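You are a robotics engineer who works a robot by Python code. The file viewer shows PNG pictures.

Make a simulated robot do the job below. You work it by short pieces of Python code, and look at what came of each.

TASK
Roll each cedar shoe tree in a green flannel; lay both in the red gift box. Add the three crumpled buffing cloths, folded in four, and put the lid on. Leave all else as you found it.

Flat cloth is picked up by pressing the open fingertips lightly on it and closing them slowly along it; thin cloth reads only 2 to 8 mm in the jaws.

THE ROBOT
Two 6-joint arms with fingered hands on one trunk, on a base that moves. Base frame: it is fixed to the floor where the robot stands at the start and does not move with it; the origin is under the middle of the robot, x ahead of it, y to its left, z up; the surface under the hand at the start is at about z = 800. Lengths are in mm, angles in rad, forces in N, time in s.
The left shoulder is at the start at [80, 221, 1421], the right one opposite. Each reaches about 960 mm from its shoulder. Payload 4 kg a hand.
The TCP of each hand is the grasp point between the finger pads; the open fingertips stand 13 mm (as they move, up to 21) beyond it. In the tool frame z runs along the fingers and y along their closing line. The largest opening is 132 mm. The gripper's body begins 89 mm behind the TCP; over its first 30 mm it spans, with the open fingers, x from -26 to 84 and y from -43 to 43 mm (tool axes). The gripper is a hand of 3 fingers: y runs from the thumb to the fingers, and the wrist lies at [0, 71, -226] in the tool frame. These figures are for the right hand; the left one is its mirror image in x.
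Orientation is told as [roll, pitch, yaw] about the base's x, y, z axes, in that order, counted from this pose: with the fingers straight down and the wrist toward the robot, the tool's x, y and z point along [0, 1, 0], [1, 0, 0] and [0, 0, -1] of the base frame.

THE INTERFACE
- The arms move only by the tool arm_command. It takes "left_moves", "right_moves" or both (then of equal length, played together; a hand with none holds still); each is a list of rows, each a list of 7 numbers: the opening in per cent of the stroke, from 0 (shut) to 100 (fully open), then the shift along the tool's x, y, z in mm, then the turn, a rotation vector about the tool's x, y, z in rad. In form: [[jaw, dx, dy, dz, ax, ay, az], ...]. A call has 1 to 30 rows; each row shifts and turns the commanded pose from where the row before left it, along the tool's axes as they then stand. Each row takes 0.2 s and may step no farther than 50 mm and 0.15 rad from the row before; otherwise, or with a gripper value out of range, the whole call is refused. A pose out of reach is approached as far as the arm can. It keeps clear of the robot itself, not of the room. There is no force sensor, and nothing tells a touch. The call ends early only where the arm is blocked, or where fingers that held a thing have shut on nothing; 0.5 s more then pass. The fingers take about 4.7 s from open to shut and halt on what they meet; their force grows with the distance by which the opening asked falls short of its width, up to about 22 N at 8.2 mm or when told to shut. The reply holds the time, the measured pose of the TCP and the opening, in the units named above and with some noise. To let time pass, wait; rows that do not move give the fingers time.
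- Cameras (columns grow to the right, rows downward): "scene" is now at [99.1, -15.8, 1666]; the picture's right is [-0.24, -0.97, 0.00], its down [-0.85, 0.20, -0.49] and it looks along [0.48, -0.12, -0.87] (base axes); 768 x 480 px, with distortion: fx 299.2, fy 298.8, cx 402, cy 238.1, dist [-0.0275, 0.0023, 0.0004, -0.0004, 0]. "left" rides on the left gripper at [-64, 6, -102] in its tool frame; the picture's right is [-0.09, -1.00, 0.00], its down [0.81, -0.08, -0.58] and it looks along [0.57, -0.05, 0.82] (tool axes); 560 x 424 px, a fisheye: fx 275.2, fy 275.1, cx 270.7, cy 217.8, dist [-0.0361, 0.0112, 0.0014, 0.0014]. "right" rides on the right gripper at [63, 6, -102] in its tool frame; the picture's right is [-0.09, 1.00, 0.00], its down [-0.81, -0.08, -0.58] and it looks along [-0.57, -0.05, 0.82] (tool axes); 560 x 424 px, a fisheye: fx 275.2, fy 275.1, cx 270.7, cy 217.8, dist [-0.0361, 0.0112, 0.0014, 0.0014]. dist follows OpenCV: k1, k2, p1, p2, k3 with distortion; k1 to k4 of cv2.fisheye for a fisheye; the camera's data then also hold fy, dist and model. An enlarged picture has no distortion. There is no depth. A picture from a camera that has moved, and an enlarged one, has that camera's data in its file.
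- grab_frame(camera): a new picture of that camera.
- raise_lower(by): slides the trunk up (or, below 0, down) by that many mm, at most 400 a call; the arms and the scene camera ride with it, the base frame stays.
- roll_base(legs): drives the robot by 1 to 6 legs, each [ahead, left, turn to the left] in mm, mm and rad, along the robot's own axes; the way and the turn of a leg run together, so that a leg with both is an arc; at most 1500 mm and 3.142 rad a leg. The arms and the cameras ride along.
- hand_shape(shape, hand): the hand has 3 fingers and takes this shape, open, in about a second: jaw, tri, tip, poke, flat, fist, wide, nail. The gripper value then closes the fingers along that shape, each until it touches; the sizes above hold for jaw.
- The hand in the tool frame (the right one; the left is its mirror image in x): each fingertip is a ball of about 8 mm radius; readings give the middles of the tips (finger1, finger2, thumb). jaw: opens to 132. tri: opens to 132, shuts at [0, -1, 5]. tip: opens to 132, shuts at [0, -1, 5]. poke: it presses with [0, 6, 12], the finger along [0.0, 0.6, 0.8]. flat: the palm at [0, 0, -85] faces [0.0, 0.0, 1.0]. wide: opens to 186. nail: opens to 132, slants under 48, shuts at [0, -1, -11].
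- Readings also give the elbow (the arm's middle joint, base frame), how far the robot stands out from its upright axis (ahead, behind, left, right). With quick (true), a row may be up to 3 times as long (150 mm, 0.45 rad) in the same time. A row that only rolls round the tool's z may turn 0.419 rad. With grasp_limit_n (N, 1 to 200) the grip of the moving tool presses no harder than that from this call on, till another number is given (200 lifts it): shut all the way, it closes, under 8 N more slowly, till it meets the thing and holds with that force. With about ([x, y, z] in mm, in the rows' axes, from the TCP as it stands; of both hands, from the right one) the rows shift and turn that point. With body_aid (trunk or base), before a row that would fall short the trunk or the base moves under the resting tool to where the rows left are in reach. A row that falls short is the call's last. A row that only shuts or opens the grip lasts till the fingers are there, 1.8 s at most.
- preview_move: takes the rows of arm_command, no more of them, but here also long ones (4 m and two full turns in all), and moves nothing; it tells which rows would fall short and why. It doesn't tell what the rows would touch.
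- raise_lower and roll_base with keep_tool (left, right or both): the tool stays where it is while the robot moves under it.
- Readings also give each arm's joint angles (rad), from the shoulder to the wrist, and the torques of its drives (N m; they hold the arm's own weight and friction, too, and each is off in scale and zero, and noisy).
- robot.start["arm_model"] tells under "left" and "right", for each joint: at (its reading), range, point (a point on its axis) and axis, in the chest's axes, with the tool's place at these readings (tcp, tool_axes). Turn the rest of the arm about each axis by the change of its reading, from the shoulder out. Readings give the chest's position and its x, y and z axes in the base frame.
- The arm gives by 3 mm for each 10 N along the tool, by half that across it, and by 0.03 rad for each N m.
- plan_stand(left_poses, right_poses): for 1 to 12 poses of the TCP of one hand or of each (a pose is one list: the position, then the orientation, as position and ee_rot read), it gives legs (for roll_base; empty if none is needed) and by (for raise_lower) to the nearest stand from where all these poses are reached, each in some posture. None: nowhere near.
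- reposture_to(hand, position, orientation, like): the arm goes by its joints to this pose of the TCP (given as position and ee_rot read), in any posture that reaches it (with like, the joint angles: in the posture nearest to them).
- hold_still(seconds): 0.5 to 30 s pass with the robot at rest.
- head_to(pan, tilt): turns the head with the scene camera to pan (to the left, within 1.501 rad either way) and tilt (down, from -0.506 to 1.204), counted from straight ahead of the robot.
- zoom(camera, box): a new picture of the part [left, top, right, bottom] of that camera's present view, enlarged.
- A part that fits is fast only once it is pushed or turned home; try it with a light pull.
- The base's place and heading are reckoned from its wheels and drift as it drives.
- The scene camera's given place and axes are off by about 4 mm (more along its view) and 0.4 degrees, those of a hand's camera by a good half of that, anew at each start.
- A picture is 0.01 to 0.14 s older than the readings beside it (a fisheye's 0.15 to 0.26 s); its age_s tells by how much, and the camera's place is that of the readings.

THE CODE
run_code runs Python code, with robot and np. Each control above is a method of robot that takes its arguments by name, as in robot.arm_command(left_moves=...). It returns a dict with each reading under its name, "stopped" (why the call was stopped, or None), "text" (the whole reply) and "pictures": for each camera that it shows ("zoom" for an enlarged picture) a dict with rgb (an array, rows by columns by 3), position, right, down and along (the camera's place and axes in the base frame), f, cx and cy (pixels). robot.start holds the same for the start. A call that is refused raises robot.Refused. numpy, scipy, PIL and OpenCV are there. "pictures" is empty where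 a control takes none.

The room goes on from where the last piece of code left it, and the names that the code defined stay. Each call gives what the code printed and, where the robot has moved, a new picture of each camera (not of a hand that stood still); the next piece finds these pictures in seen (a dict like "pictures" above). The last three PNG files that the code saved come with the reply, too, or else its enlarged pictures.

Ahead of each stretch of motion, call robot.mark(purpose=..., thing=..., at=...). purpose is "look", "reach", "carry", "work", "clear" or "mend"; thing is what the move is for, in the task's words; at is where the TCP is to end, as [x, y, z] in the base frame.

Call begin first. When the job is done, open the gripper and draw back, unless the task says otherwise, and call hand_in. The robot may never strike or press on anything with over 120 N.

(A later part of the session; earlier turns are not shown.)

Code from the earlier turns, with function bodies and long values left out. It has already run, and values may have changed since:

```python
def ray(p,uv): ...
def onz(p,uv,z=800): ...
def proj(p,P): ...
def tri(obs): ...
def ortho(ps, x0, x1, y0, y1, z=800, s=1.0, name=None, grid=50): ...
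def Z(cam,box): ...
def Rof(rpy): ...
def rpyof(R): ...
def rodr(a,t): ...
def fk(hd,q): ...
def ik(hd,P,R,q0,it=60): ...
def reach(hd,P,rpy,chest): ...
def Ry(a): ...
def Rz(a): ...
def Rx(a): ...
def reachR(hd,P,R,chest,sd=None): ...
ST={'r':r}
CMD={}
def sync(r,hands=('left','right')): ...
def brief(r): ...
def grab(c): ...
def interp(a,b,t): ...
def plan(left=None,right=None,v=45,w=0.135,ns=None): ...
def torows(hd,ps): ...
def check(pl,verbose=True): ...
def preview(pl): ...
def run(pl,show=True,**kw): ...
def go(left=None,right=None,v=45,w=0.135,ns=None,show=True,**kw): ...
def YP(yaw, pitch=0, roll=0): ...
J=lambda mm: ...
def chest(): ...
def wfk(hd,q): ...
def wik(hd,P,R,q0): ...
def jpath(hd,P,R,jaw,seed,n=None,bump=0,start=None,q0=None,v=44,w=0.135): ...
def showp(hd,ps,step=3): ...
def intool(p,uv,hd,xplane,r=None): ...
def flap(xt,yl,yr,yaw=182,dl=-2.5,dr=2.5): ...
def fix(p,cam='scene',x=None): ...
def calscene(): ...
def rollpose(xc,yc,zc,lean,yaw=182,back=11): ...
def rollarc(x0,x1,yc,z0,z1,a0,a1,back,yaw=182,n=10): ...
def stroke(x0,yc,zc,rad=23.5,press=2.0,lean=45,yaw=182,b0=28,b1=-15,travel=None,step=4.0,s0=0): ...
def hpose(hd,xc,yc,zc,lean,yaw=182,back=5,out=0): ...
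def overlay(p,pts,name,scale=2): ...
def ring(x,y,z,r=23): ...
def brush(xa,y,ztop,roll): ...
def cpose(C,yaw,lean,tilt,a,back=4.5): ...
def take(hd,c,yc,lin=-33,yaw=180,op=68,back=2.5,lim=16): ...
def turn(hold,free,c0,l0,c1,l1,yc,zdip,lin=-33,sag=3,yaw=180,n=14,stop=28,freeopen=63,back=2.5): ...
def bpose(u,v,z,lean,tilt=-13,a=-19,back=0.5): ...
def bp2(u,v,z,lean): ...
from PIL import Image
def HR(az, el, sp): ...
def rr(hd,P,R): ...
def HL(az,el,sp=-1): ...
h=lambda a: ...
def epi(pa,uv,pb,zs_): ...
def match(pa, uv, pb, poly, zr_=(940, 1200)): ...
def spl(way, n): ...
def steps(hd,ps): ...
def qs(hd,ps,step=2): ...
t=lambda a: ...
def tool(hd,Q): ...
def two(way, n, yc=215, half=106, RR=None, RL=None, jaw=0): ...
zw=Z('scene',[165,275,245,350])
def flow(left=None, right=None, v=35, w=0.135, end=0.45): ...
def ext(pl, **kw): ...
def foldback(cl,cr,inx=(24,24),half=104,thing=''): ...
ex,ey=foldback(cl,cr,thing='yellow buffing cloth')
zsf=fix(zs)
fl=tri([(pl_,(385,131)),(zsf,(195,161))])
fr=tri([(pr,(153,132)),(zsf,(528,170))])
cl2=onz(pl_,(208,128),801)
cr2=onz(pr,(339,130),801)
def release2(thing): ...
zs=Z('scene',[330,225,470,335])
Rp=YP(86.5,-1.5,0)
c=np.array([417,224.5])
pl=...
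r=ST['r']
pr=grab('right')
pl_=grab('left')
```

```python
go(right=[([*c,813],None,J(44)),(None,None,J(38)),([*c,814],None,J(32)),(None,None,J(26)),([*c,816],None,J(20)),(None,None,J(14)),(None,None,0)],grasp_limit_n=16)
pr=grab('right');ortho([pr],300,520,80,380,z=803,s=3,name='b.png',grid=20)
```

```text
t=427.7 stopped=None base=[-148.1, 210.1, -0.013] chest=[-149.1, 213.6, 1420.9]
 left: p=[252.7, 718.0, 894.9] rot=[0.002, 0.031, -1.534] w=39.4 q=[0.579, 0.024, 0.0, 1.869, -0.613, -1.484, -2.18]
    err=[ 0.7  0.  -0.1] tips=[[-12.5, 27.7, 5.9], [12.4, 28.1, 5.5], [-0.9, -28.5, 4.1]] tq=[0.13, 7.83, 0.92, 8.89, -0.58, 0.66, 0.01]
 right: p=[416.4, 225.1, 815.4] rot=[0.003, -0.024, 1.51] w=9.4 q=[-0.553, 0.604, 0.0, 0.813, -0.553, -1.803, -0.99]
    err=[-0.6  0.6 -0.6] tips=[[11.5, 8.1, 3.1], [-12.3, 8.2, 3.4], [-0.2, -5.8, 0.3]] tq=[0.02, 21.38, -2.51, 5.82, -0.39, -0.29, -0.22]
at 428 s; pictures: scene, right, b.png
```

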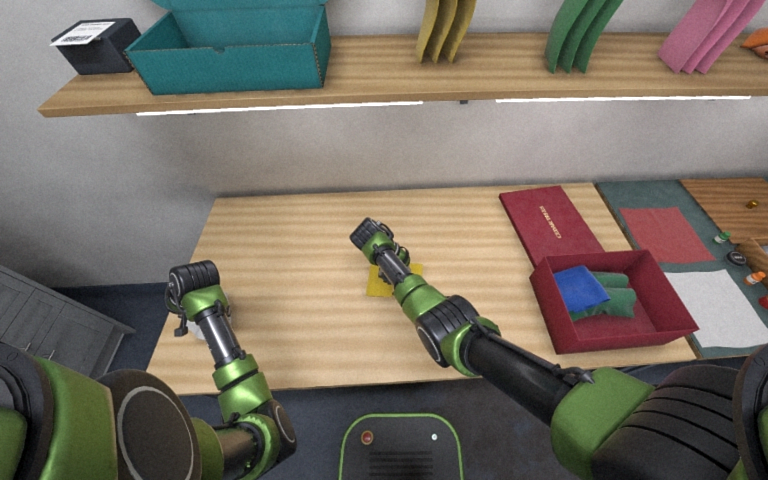

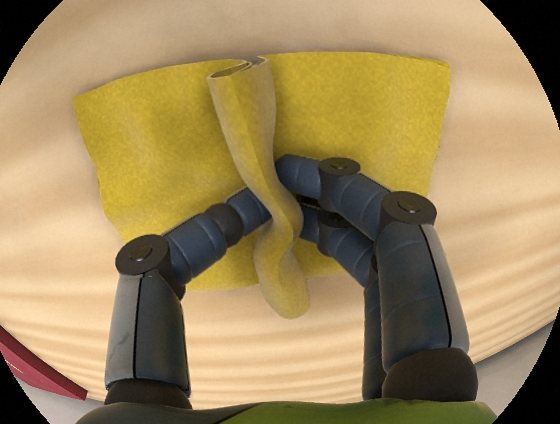

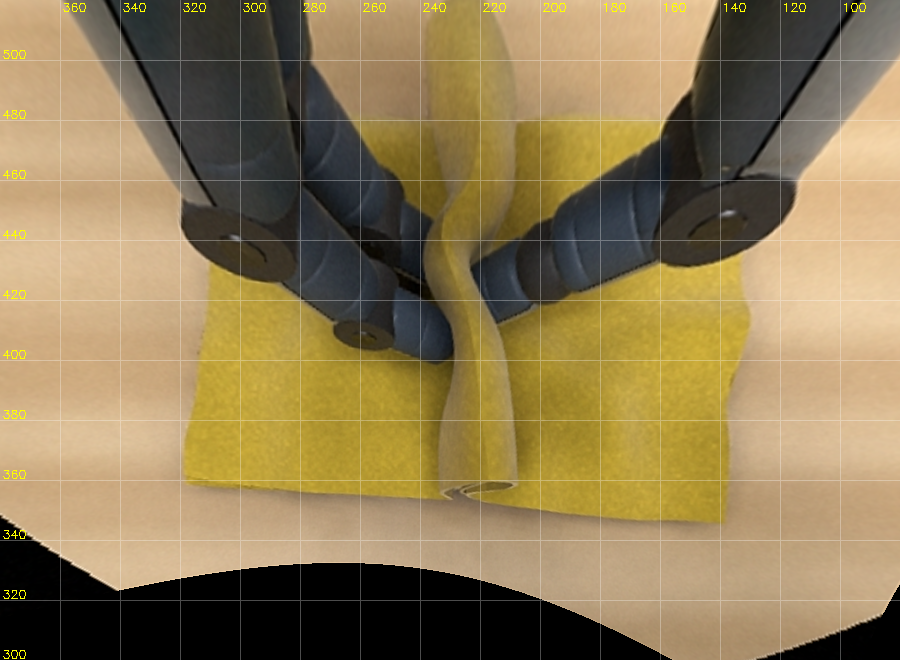

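```python
zb=Z('scene',[515,235,710,365]);zbf=fix(zb);ortho([zbf],150,470,-580,-180,z=865,s=2.5,name='a.png',grid=20)
way=[([416,218,865],YP(90,0,0),0),([405,150,950],YP(101,3,0),0),([385,-20,1020],YP(108,0,-3),0),([368,-230,1045],YP(102,-2,0),0),([360,-440,1045],YP(96,2,0),0),([358,-585,1025],YP(94,8,0),0),([358,-598,992],YP(94,12,0),0)]
pl=flow(right=way,v=33);print(check(pl));qs('right',pl['right'],4)
way2=[([357,-540,962],YP(94,18,0),0),([355,-483,915],YP(94,27,0),0),([352,-432,884],YP(94,33,0),0)]
for w_ in way2: print([(np.round(q,2).tolist(),round(m,2)) for q,m in rr('right',w_[0],w_[1])])
```

```text
right 31 rows; least margin 0.0 (4, 5) max dq 0.14 end q [ 0.83  0.79  0.    0.93 -0.6  -1.02 -2.35] highest joint near shelf 0
True
right 0 [417. 225. 835.] [-0.56  0.59  0.    0.88 -0.58 -1.85 -1.04] 0.0 wrist [ 420.  292. 1062.]
right 4 [407. 163. 940.] [-0.5   0.44  0.    1.43 -0.79 -2.01 -1.55] 0.8 wrist [ 394.  244. 1162.]
right 8 [393.  50. 999.] [-0.3   0.29  0.    1.84 -0.79 -1.95 -1.94] 0.0 wrist [ 362.  121. 1223.]
right 12 [ 380.  -72. 1030.] [-0.    0.27  0.    1.99 -0.67 -1.89 -2.2 ] 0.0 wrist [ 350.  -11. 1257.]
right 16 [ 370. -200. 1043.] [ 0.29  0.34  0.    1.92 -0.58 -1.84 -2.38] 0.0 wrist [ 354. -140. 1272.]
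right 20 [ 363. -326. 1047.] [ 0.52  0.46  0.    1.75 -0.52 -1.71 -2.46] 0.0 wrist [ 355. -259. 1274.]
right 24 [ 360. -454. 1044.] [ 0.7   0.6   0.    1.47 -0.48 -1.5  -2.49] 0.0 wrist [ 351. -375. 1267.]
right 28 [ 358. -581. 1026.] [ 0.83  0.8   0.    1.03 -0.52 -1.17 -2.44] 0.0 wrist [ 351. -481. 1240.]
right 30 [ 358. -598.  992.] [ 0.83  0.79  0.    0.93 -0.6  -1.02 -2.35] 0.0 wrist [ 350. -482. 1198.]
[([0.74, 0.57, 0.0, 1.19, -0.73, -1.04, -2.25], np.float64(0.75))]
[([0.63, 0.38, 0.0, 1.29, -1.0, -0.98, -2.0], np.float64(1.01))]
[([0.52, 0.27, 0.0, 1.31, -1.21, -1.01, -1.78], np.float64(1.0))]
at 428 s; pictures: a.png
```

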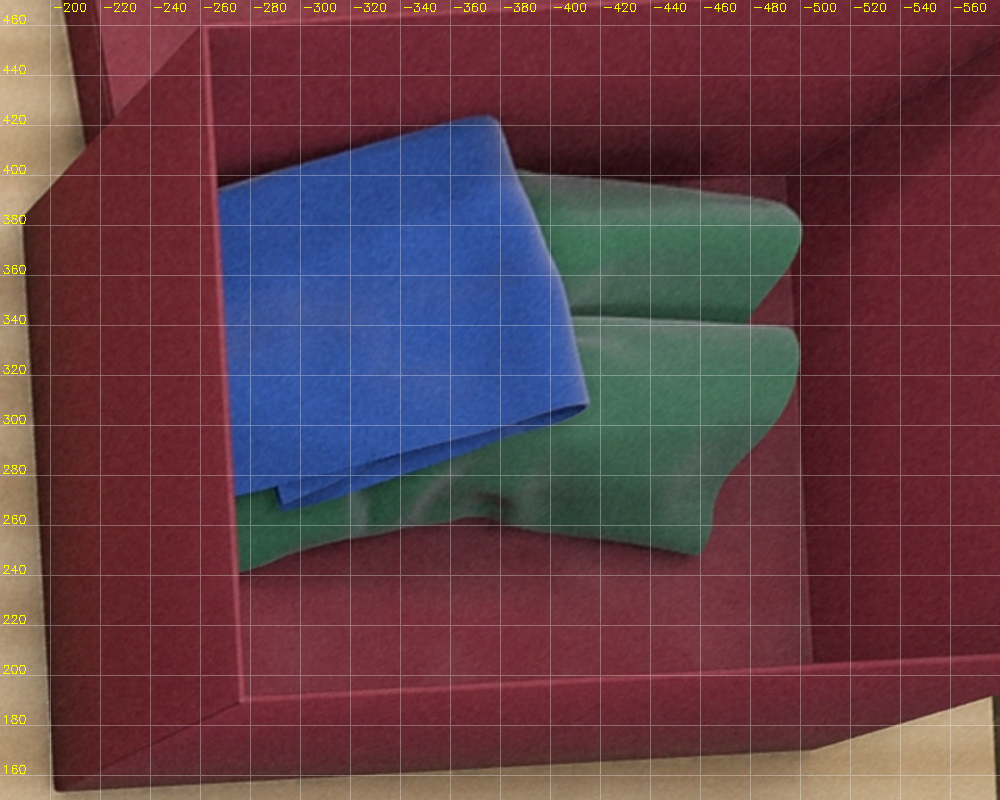

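```python
way=[([416,216,865],YP(93,0,0),0),([405,150,950],YP(107,3,-1),0),([385,-20,1020],YP(110,0,-3),0),([368,-230,1045],YP(102,-2,0),0),([360,-440,1045],YP(96,2,0),0),([358,-580,1025],YP(94,8,0),0),([358,-596,992],YP(94,12,0),0),
     ([357,-545,963],YP(94,18,0),0),([356,-486,917],YP(94,25,0),0),([354,-434,888],YP(94,30,0),0)]
pl=flow(right=way,v=30);assert check(pl);print([(p_[0].round().tolist()) for p_ in pl['right'][-14:]])
robot.mark(purpose='carry',thing='yellow buffing cloth',at=[354,-434,888])
run(pl)
zb=Z('scene',[515,235,710,365]);Image.fromarray(zb['rgb']).save('b.png')
```

```text
right 40 rows; least margin 0.06 (4, 5) max dq 0.15 end q [ 0.53  0.29  0.    1.32 -1.13 -1.01 -1.85] highest joint near shelf 0
[[360.0, -452.0, 1044.0], [359.0, -482.0, 1042.0], [359.0, -512.0, 1039.0], [358.0, -542.0, 1035.0], [358.0, -570.0, 1028.0], [358.0, -596.0, 1016.0], [358.0, -595.0, 991.0], [357.0, -569.0, 976.0], [357.0, -543.0, 962.0], [357.0, -520.0, 944.0], [356.0, -497.0, 926.0], [356.0, -473.0, 908.0], [355.0, -449.0, 895.0], [354.0, -434.0, 888.0]]
t=437.5 stopped=None base=[-148.1, 210.1, -0.013] chest=[-149.5, 211.6, 1420.9]
 left: p=[252.8, 717.6, 895.5] rot=[0.002, 0.031, -1.534] w=39.4 q=[0.581, 0.028, 0.0, 1.866, -0.613, -1.482, -2.18]
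    err=[ 0.8 -0.4  0.5] tips=[[-12.5, 27.7, 5.9], [12.4, 28.1, 5.5], [-0.9, -28.5, 4.1]] tq=[0.16, 7.95, 0.99, 8.82, -0.58, 0.66, 0.01]
 right: p=[354.0, -434.5, 887.0] rot=[0.004, 0.522, 1.641] w=8.6 q=[0.536, 0.284, 0.0, 1.33, -1.126, -1.018, -1.854]
    err=[ 0.  -0.5 -1. ] tips=[[12.1, 8.2, 3.5], [-12.3, 8.2, 3.4], [-0.2, -5.8, 0.3]] tq=[-0.61, 16.38, -2.53, 6.61, -0.7, 0.21, -0.16]
at 438 s; pictures: scene, right, b.png
```

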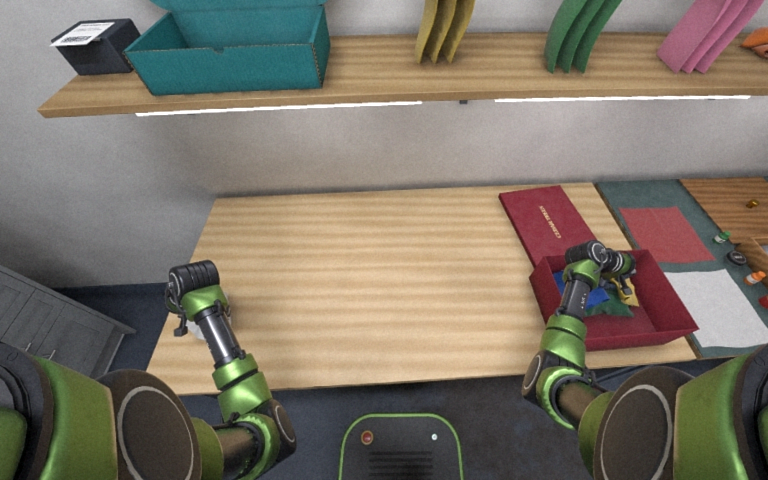

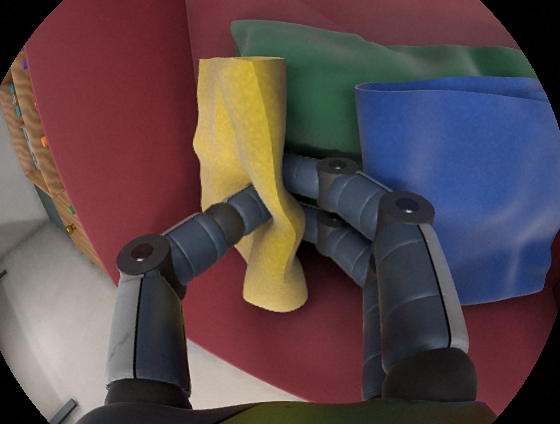

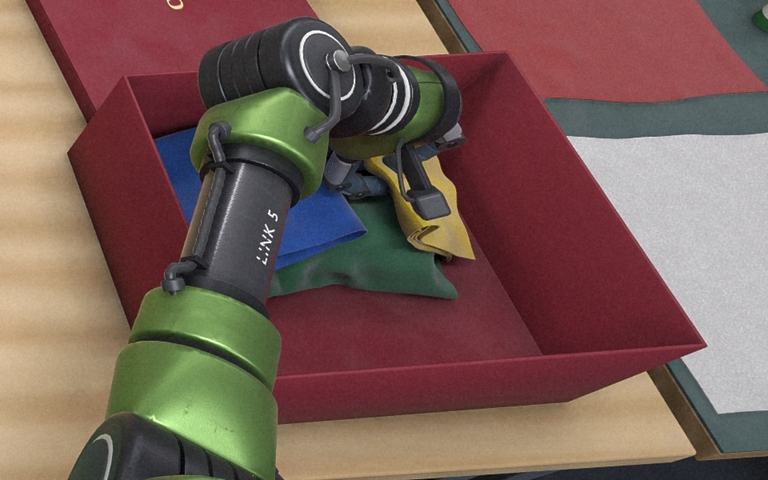

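```python
zs=Z('scene',[595,262,655,315]);zr=Z('right',[170,30,330,190])
Image.fromarray(zs['rgb']).resize((1536,960),Image.LANCZOS).save('a.png');Image.fromarray(zr['rgb']).resize((840,840),Image.LANCZOS).save('b.png')
```

```text
at 438 s; pictures: a.png, b.png
```

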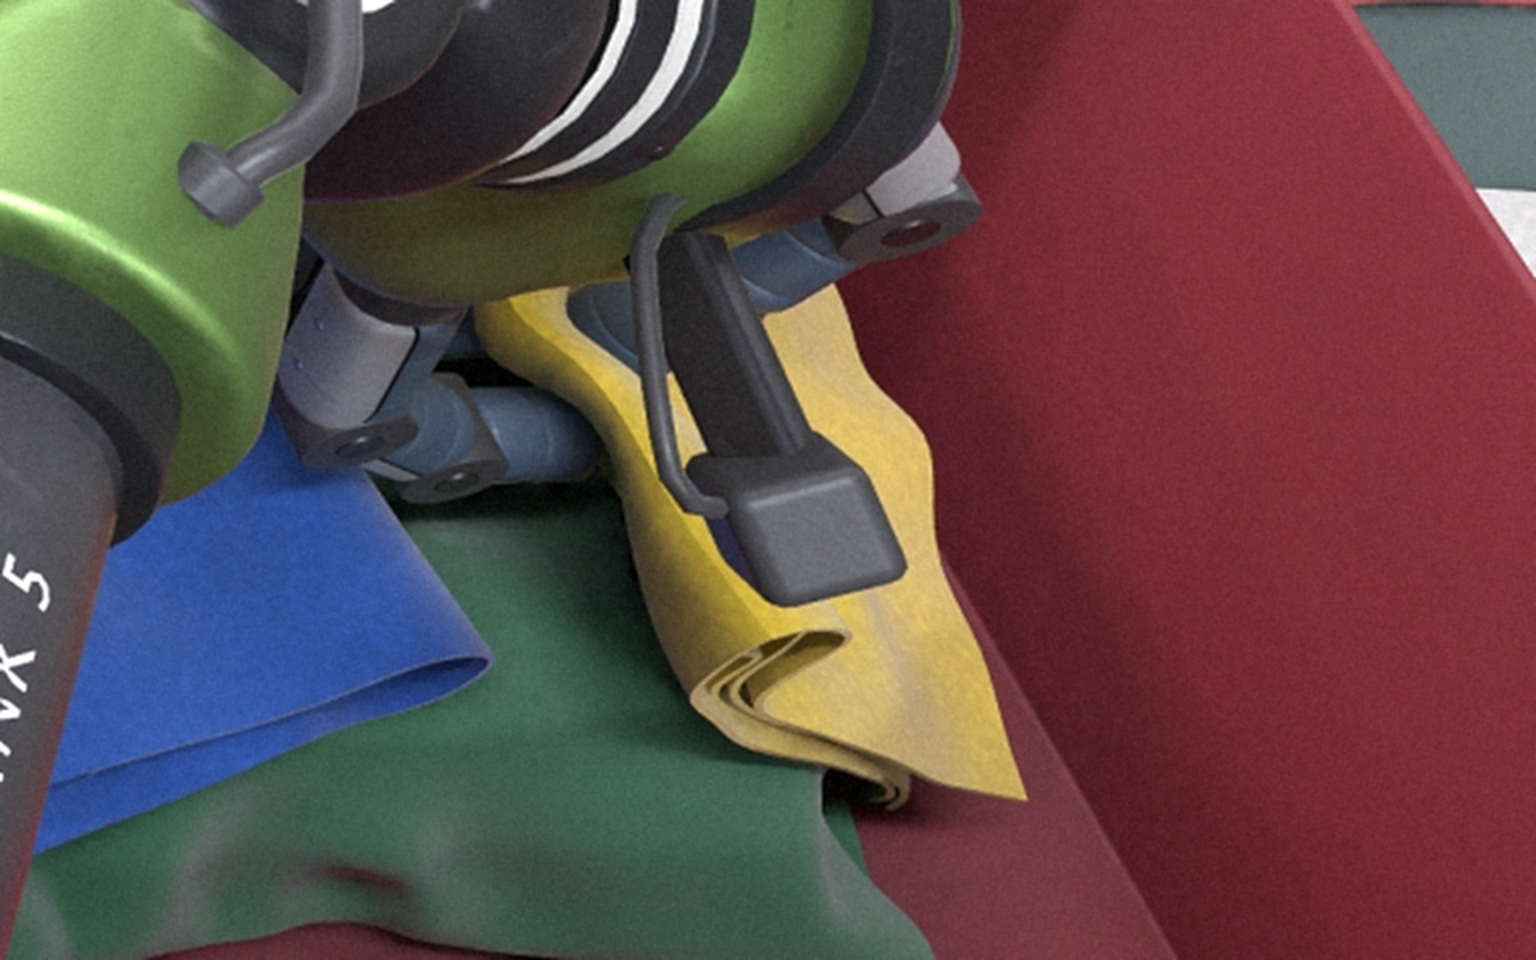

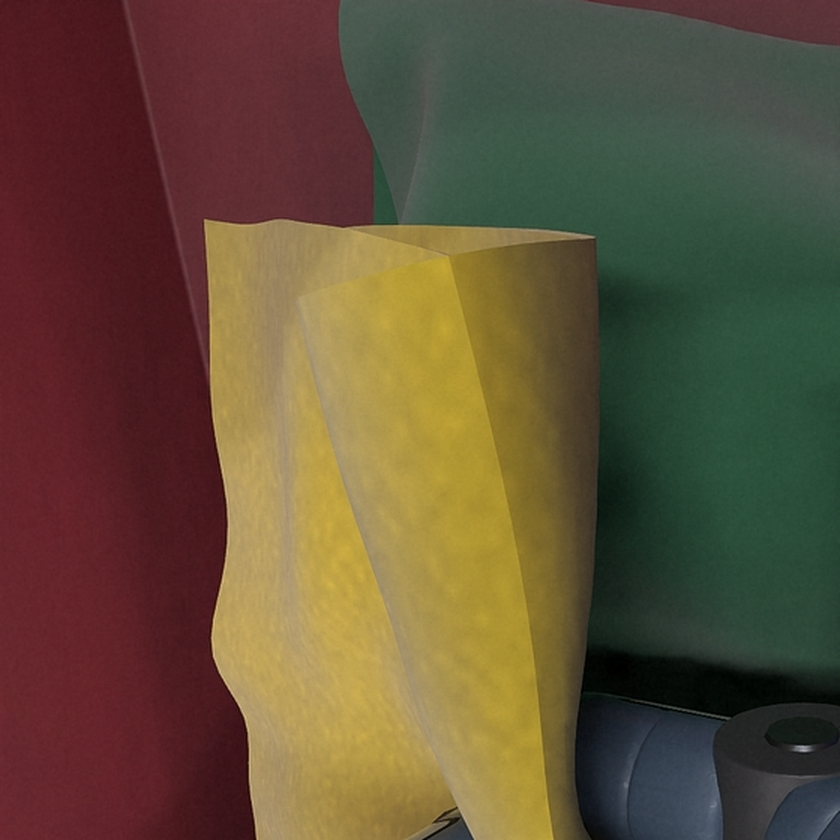

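```python
Rr=YP(92,42,0)
go(right=[([357,-416,895],Rr,0)],ns=[4],show=False)
zs=Z('scene',[585,258,655,315]);zr=Z('right',[150,20,350,220])
Image.fromarray(zs['rgb']).resize((1152,720),Image.LANCZOS).save('a.png');Image.fromarray(zr['rgb']).resize((840,840),Image.LANCZOS).save('b.png')
```

```text
at 439 s; pictures: scene, right, a.png, b.png
```

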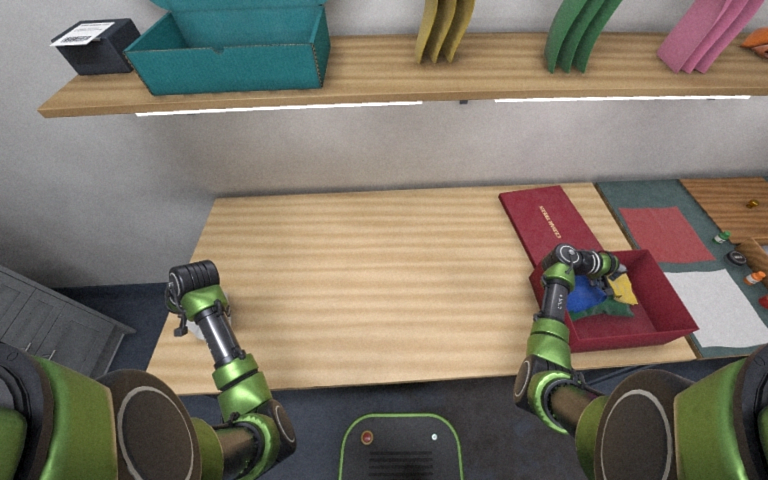

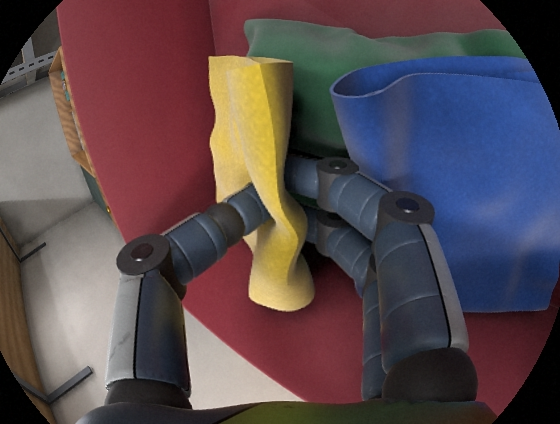

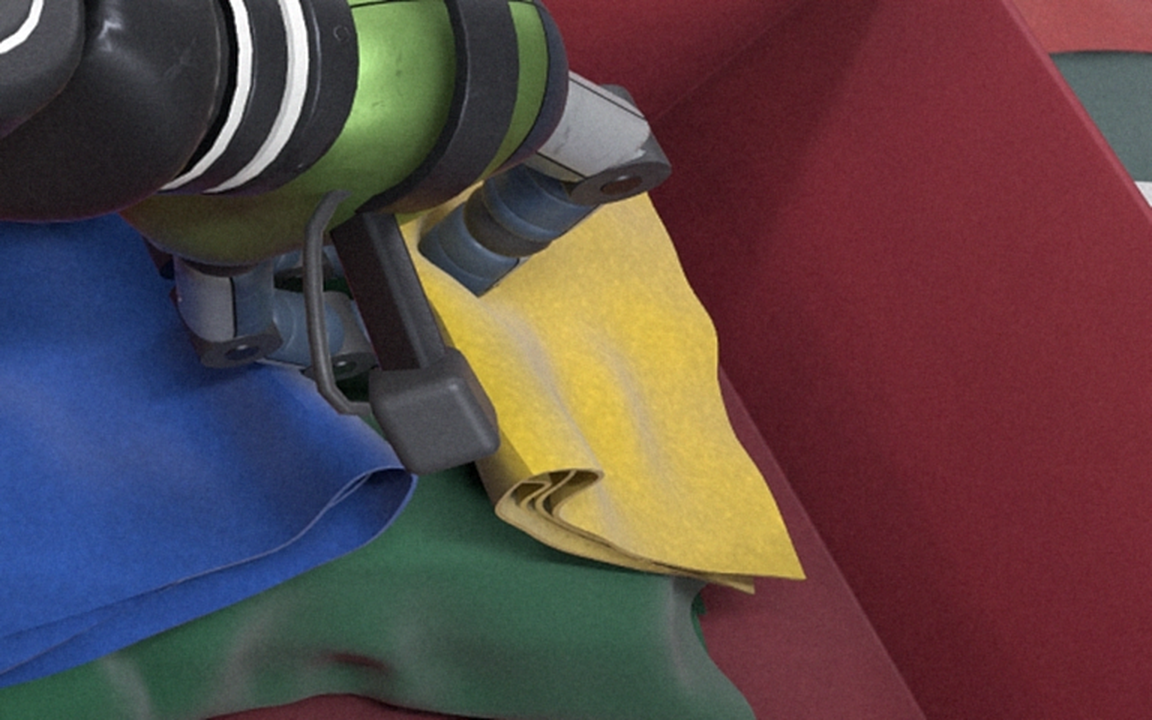

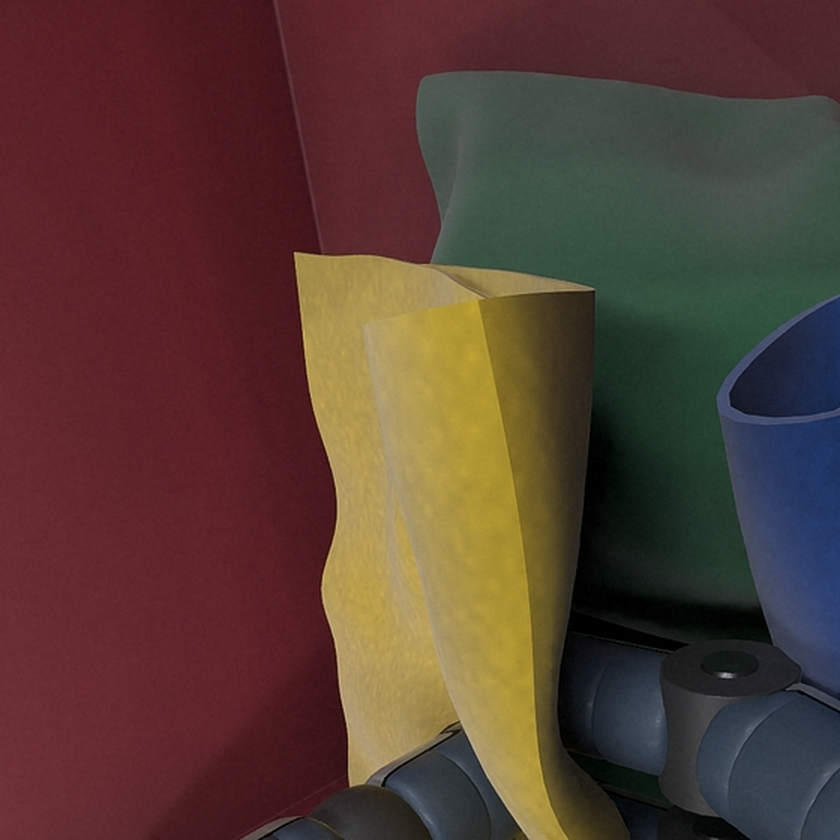

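```python
robot.mark(purpose='clear',thing='yellow buffing cloth',at=[357,-405,908])
go(right=[([357,-416,902],None,0),([357,-419,906],None,J(16)),([357,-407,908],None,J(16))],ns=[1,2,2],show=False)
zs=Z('scene',[585,258,655,315]);zr=Z('right',[150,20,350,220])
Image.fromarray(zs['rgb']).resize((1152,720),Image.LANCZOS).save('a.png')
```

```text
at 440 s; pictures: scene, right, a.png
```

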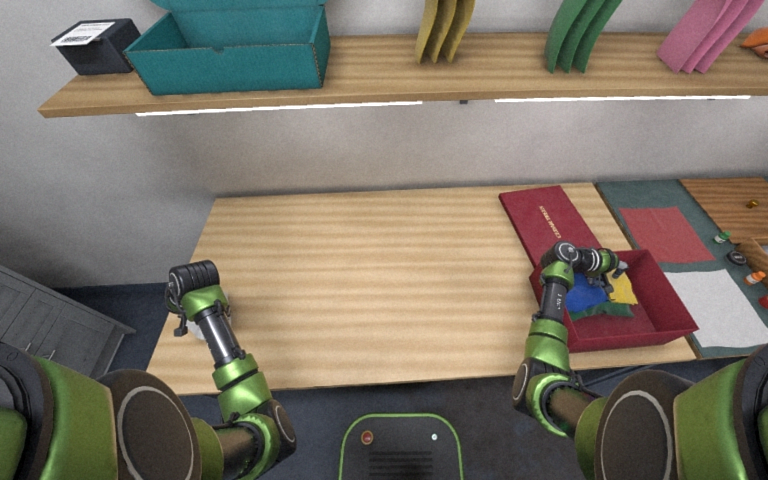

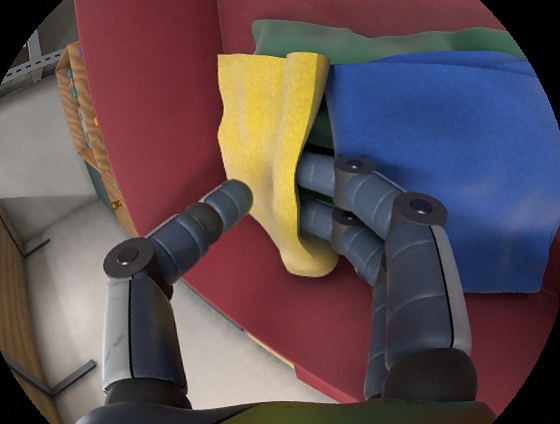

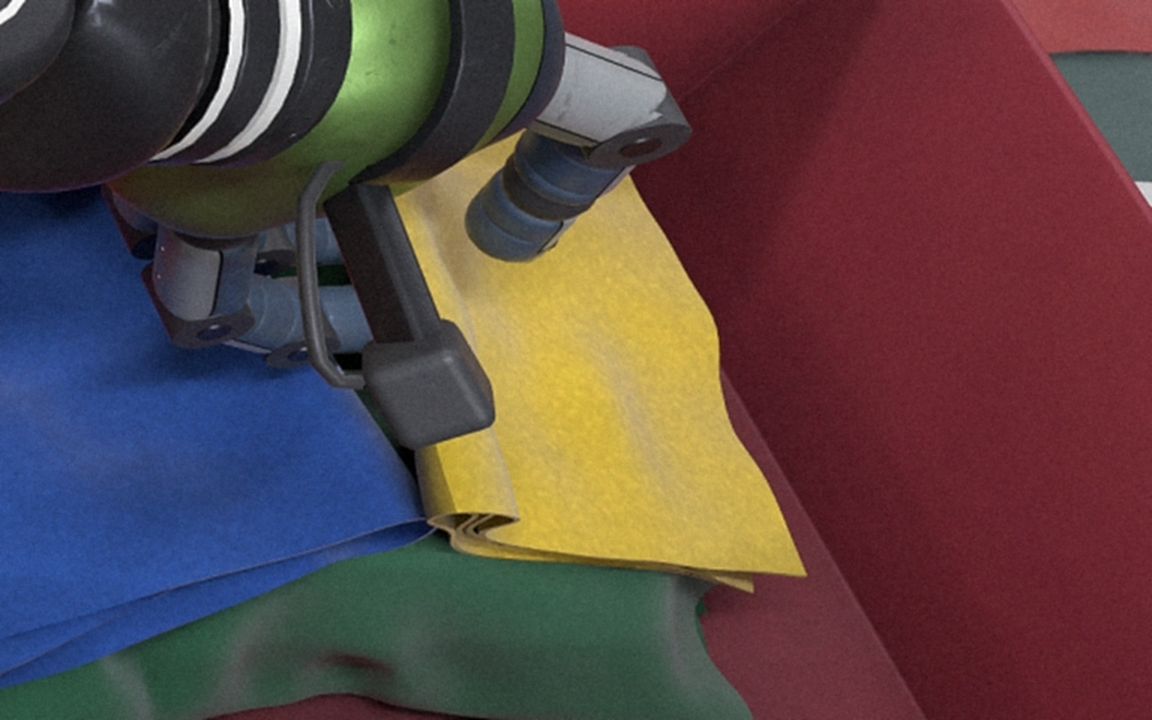

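```python
pl=flow(right=[([357,-385,912],YP(92,41,0),J(16)),([355,-362,930],YP(93,35,0),J(20)),([348,-365,985],YP(96,18,0),J(30)),([335,-375,1028],YP(100,-2,0),J(40))],v=20)
assert check(pl);run(pl,False)
zb=Z('scene',[515,235,710,365]);Image.fromarray(zb['rgb']).save('b.png')
zr=Z('right',[100,20,370,230]);Image.fromarray(zr['rgb']).resize((1000,1000),Image.LANCZOS).save('a.png')
```

```text
right 9 rows; least margin 0.38 (8, 5) max dq 0.16 end q [ 0.64  0.44  0.    1.71 -0.43 -1.63 -2.54] highest joint near shelf 0
at 443 s; pictures: scene, right, b.png, a.png
```

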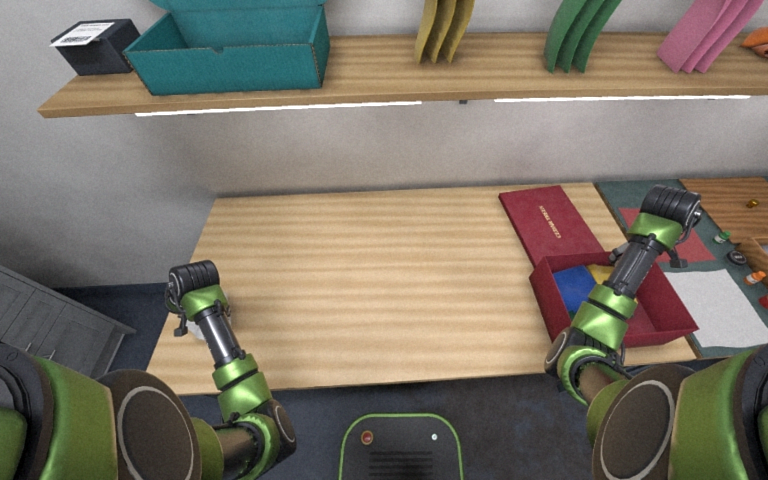

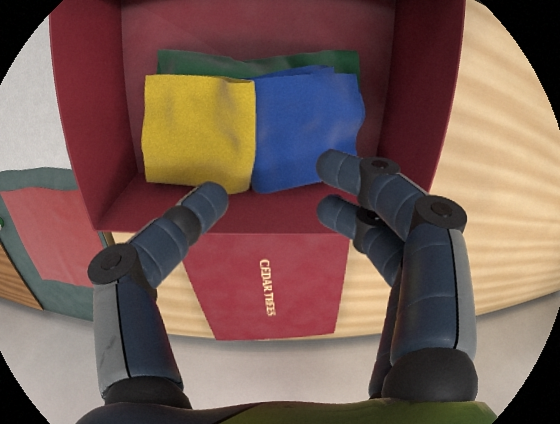

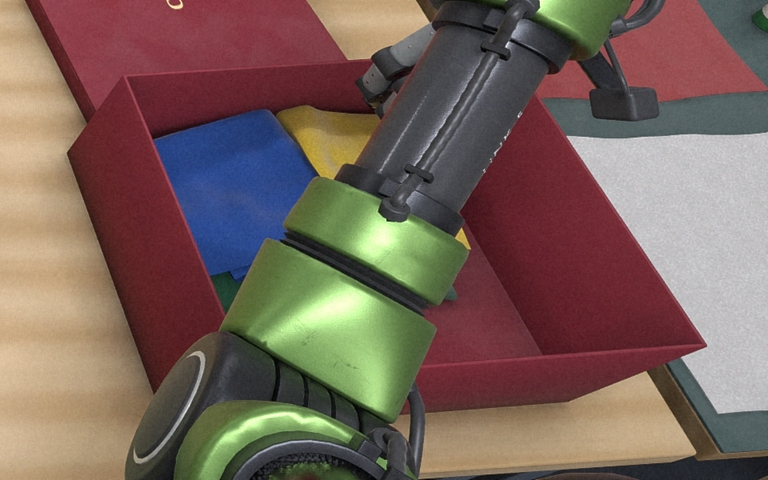

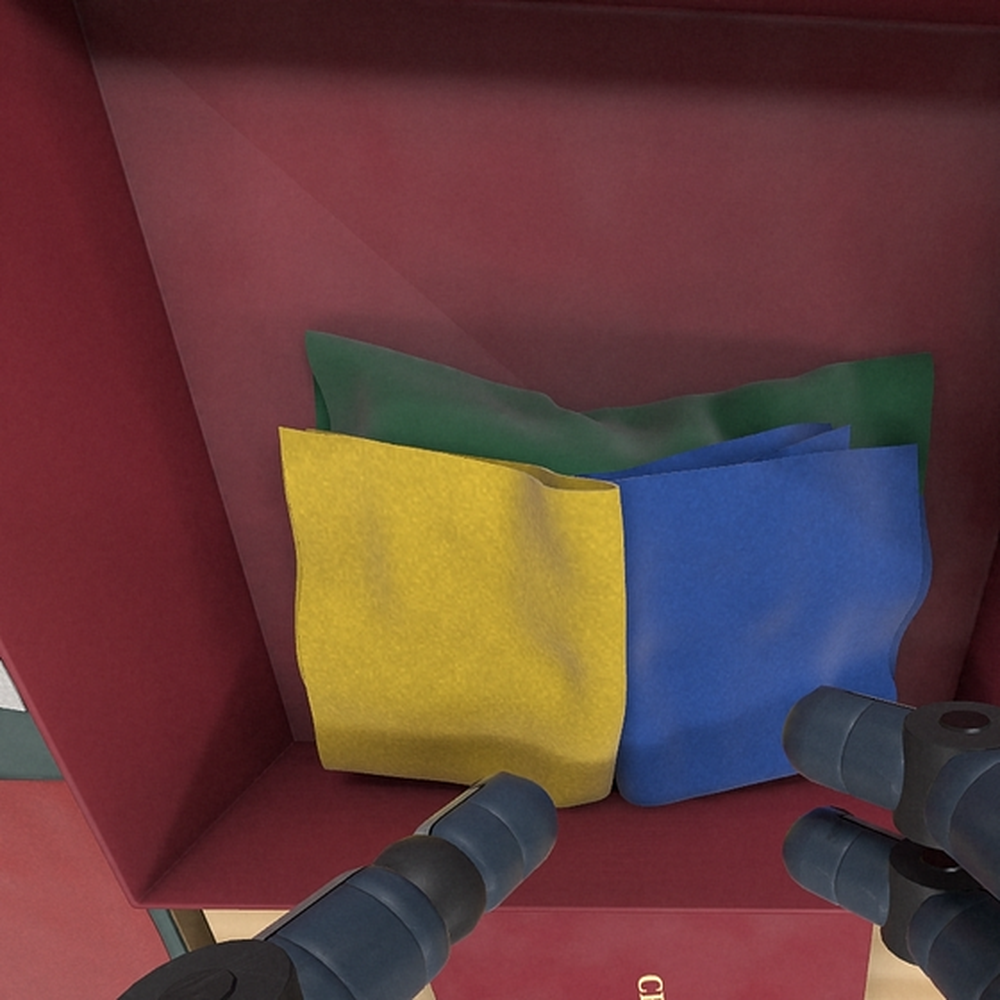

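```python
zl=Z('left',[235,85,395,245]);Image.fromarray(zl['rgb']).resize((1120,1120),Image.LANCZOS).save('a.png')
ortho([zl],190,360,670,840,z=806,s=5,name='b.png',grid=20)
zwf=fix(zw)
```

```text
at 443 s; pictures: a.png, b.png
```

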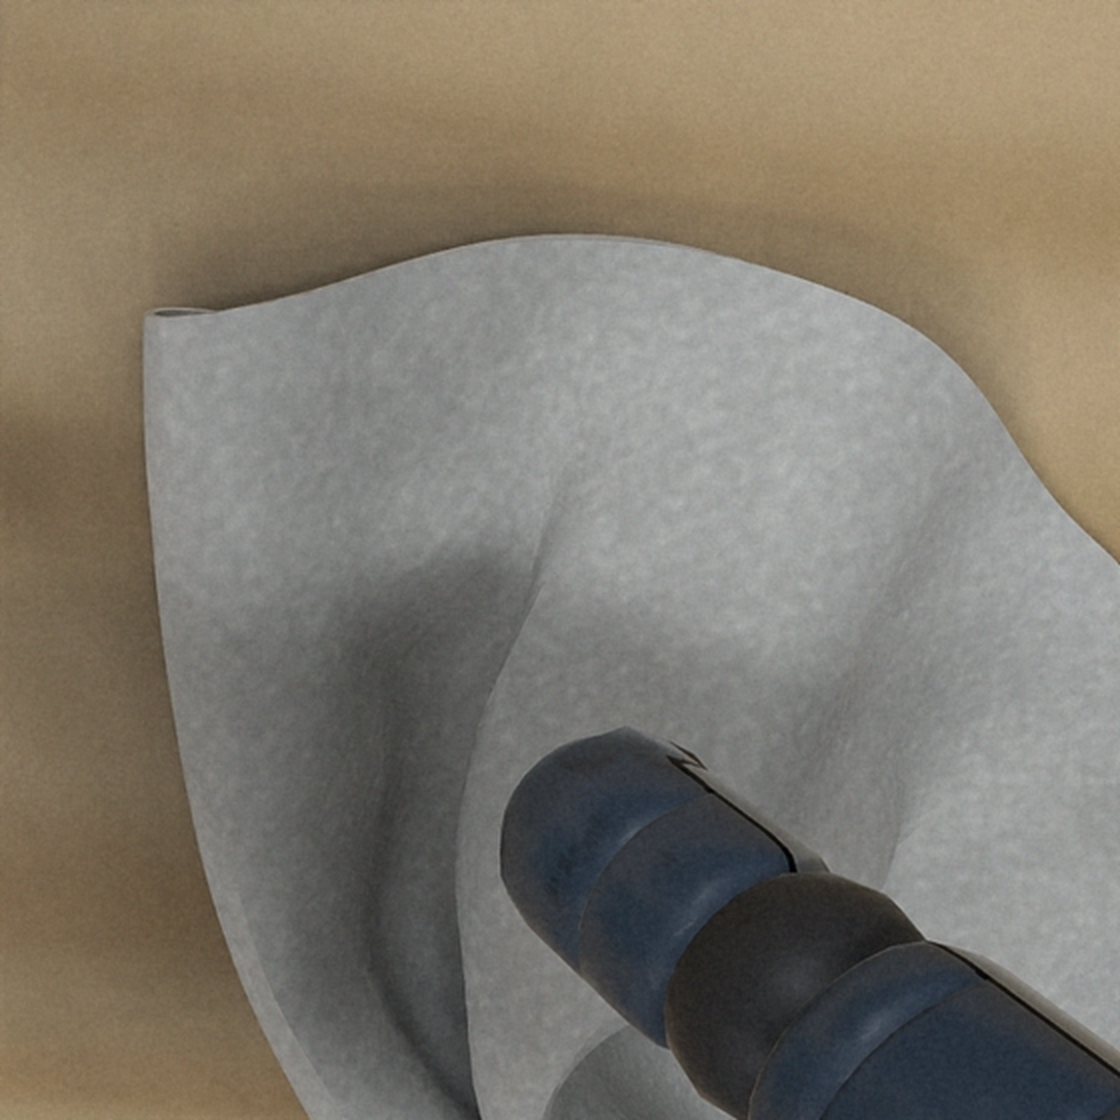

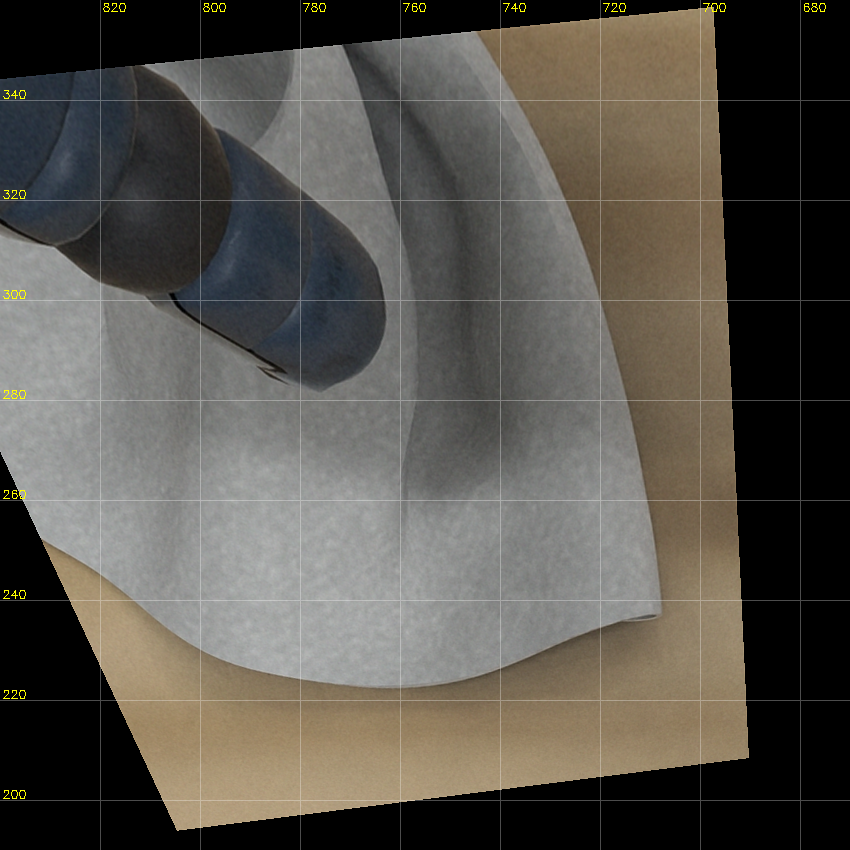

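```python
sync(ST['r'])
robot.mark(purpose='reach',thing='white buffing cloth',at=[257,721,815])
pl=flow(left=[([256,720,852],YP(278,-1,0),J(40)),([257,721,820],YP(280,-1,0),J(38))],v=25);ext(pl,left=[([257,721,815],None,None)])
assert check(pl,False);run(pl,False);print(ST['r']['left_position'])
go(left=[(None,None,J(w)) for w in (32,26,20,15,12)]+[(None,None,0)],grasp_limit_n=18)
pl_=grab('left');Image.fromarray(pl_['rgb']).resize((1120,848),Image.LANCZOS).save('l.png')
```

```text
[256.7, 721.6, 815.1]
t=447.5 stopped=None base=[-148.1, 210.1, -0.013] chest=[-149.4, 211.4, 1420.9]
 left: p=[256.6, 722.2, 813.9] rot=[-0.002, -0.012, -1.398] w=9.0 q=[0.597, 0.059, 0.0, 1.599, -0.63, -1.384, -1.953]
    err=[-0.4  1.2 -1.1] tips=[[-11.3, 6.3, 3.1], [11.6, 8.2, 2.6], [-0.1, -6.2, 0.2]] tq=[0.21, 8.38, 0.92, 8.74, -0.58, 0.58, 0.01]
 right: p=[335.3, -374.6, 1027.8] rot=[0.0, -0.033, 1.744] w=39.4 q=[0.642, 0.438, 0.0, 1.724, -0.433, -1.632, -2.541]
    err=[-0.1  0.1 -0.1] tips=[[11.7, 27.6, 4.1], [-12.6, 27.9, 5.1], [0.0, -29.1, 4.1]] tq=[-0.12, 19.14, -2.6, 5.79, -0.34, 0.4, -0.22]
at 447 s; pictures: scene, left, l.png
```

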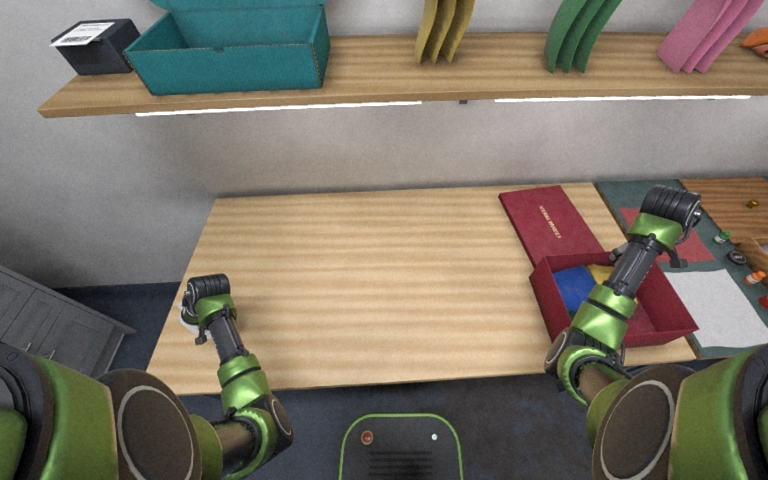

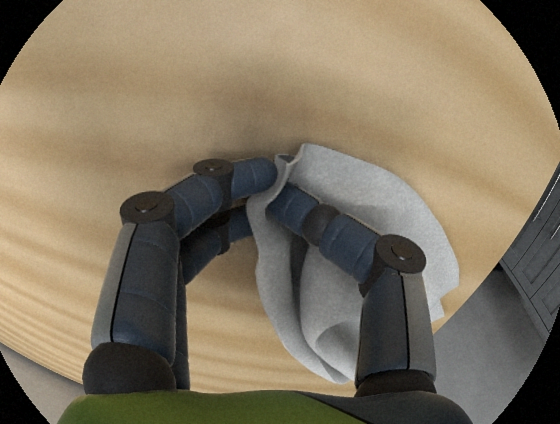

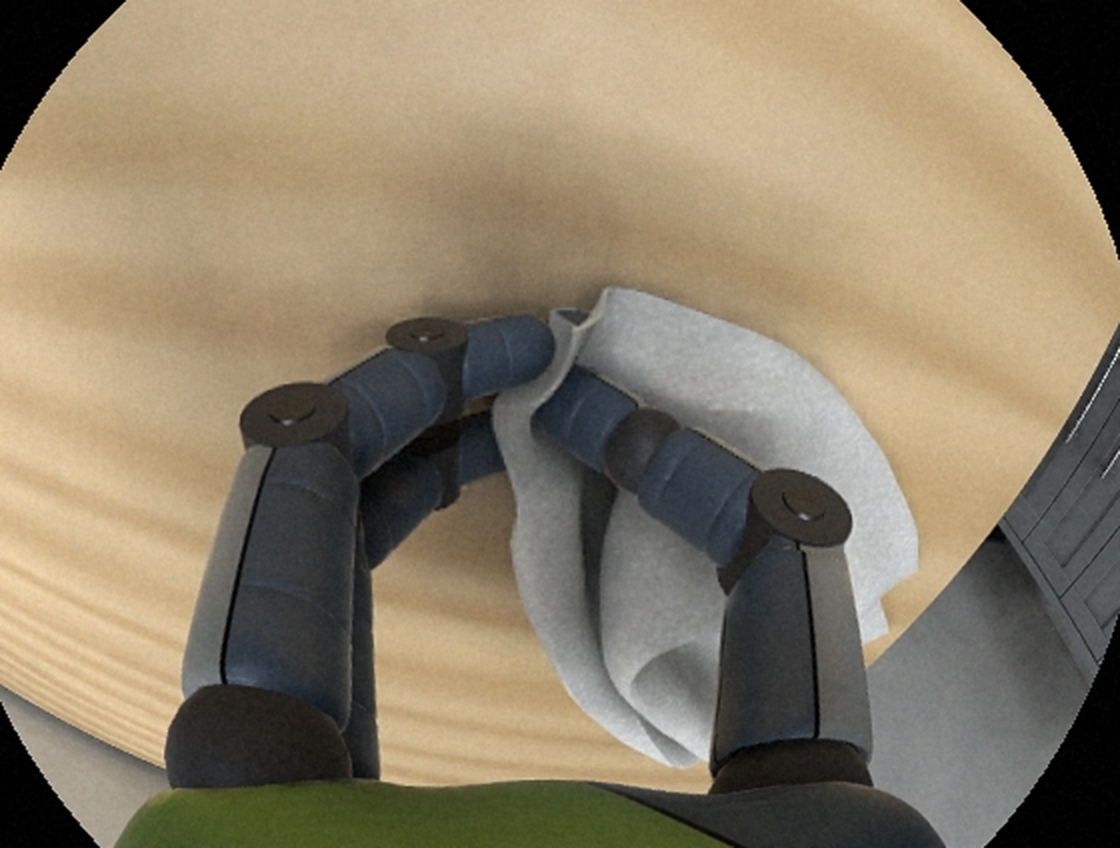

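```python
pl=flow(left=[([285,690,885],YP(272,1,3),0),([350,570,1000],YP(250,6,14),0),([415,400,1130],YP(224,10,28),0),([450,262,1222],YP(205,14,38),0)],
        right=[([340,-280,1040],YP(104,-2,-8),J(45)),([340,-130,1030],YP(110,0,-32),J(50)),([335,30,995],YP(116,1,-62),J(50)),([325,160,960],HR(30,-5,1),J(50))],v=34)
assert check(pl);qs('left',pl['left'],5)
robot.mark(purpose='carry',thing='white buffing cloth',at=[450,262,1222])
r=run(pl)
r=robot.hold_still(seconds=0.8);ST['r']=r
zs=Z('scene',[335,158,420,258]);zr=Z('right',[200,115,400,335])
Image.fromarray(zs['rgb']).resize((1536,960),Image.LANCZOS).save('a.png');Image.fromarray(zr['rgb']).resize((1120,1120),Image.LANCZOS).save('b.png')
```

```text
left 21 rows; least margin 0.24 (15, 3) max dq 0.08 end q [-0.24  0.4   0.    2.26 -0.12 -1.54 -2.36] highest joint near shelf 0
right 21 rows; least margin 0.21 (10, 3) max dq 0.29 end q [-0.62 -0.44  0.    1.87 -1.62 -0.79  0.08] highest joint near shelf 0
left 0 [261. 718. 829.] [ 0.58  0.06  0.    1.64 -0.62 -1.4  -1.98] 0.0 wrist [ 269.  650. 1055.]
left 5 [318. 634. 944.] [ 0.35  0.01  0.    2.02 -0.59 -1.5  -2.14] 0.0 wrist [ 273.  555. 1163.]
left 10 [ 374.  514. 1045.] [ 0.11  0.04  0.    2.25 -0.48 -1.53 -2.25] 0.0 wrist [ 263.  464. 1248.]
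left 15 [ 420.  384. 1141.] [-0.09  0.21  0.    2.33 -0.31 -1.57 -2.33] 0.0 wrist [ 268.  396. 1322.]
left 20 [ 450.  262. 1222.] [-0.24  0.4   0.    2.26 -0.12 -1.54 -2.36] 0.0 wrist [ 290.  341. 1377.]
t=452.8 stopped=None base=[-148.1, 210.1, -0.013] chest=[-150.0, 211.5, 1420.9]
 left: p=[450.6, 262.8, 1219.0] rot=[0.656, 0.243, -2.704] w=5.9 q=[-0.239, 0.398, 0.0, 2.267, -0.127, -1.546, -2.358]
    err=[ 0.6  0.8 -3. ] tips=[[-12.5, 6.8, 4.2], [11.8, 6.2, 3.1], [-0.2, -6.9, 0.6]] tq=[0.12, 11.43, 0.98, 6.37, -0.09, 1.15, 0.11]
 right: p=[324.4, 160.1, 961.0] rot=[-1.491, -0.004, 2.096] w=48.4 q=[-0.625, -0.447, 0.0, 1.874, -1.627, -0.789, 0.093]
    err=[-0.6  0.1  1. ] tips=[[11.3, 31.9, 5.5], [-12.1, 31.5, 4.7], [-0.2, -33.7, 4.5]] tq=[0.45, 2.56, -2.35, 6.77, -0.68, -0.01, 0.12]
at 454 s; pictures: scene, right, left, a.png, b.png
```

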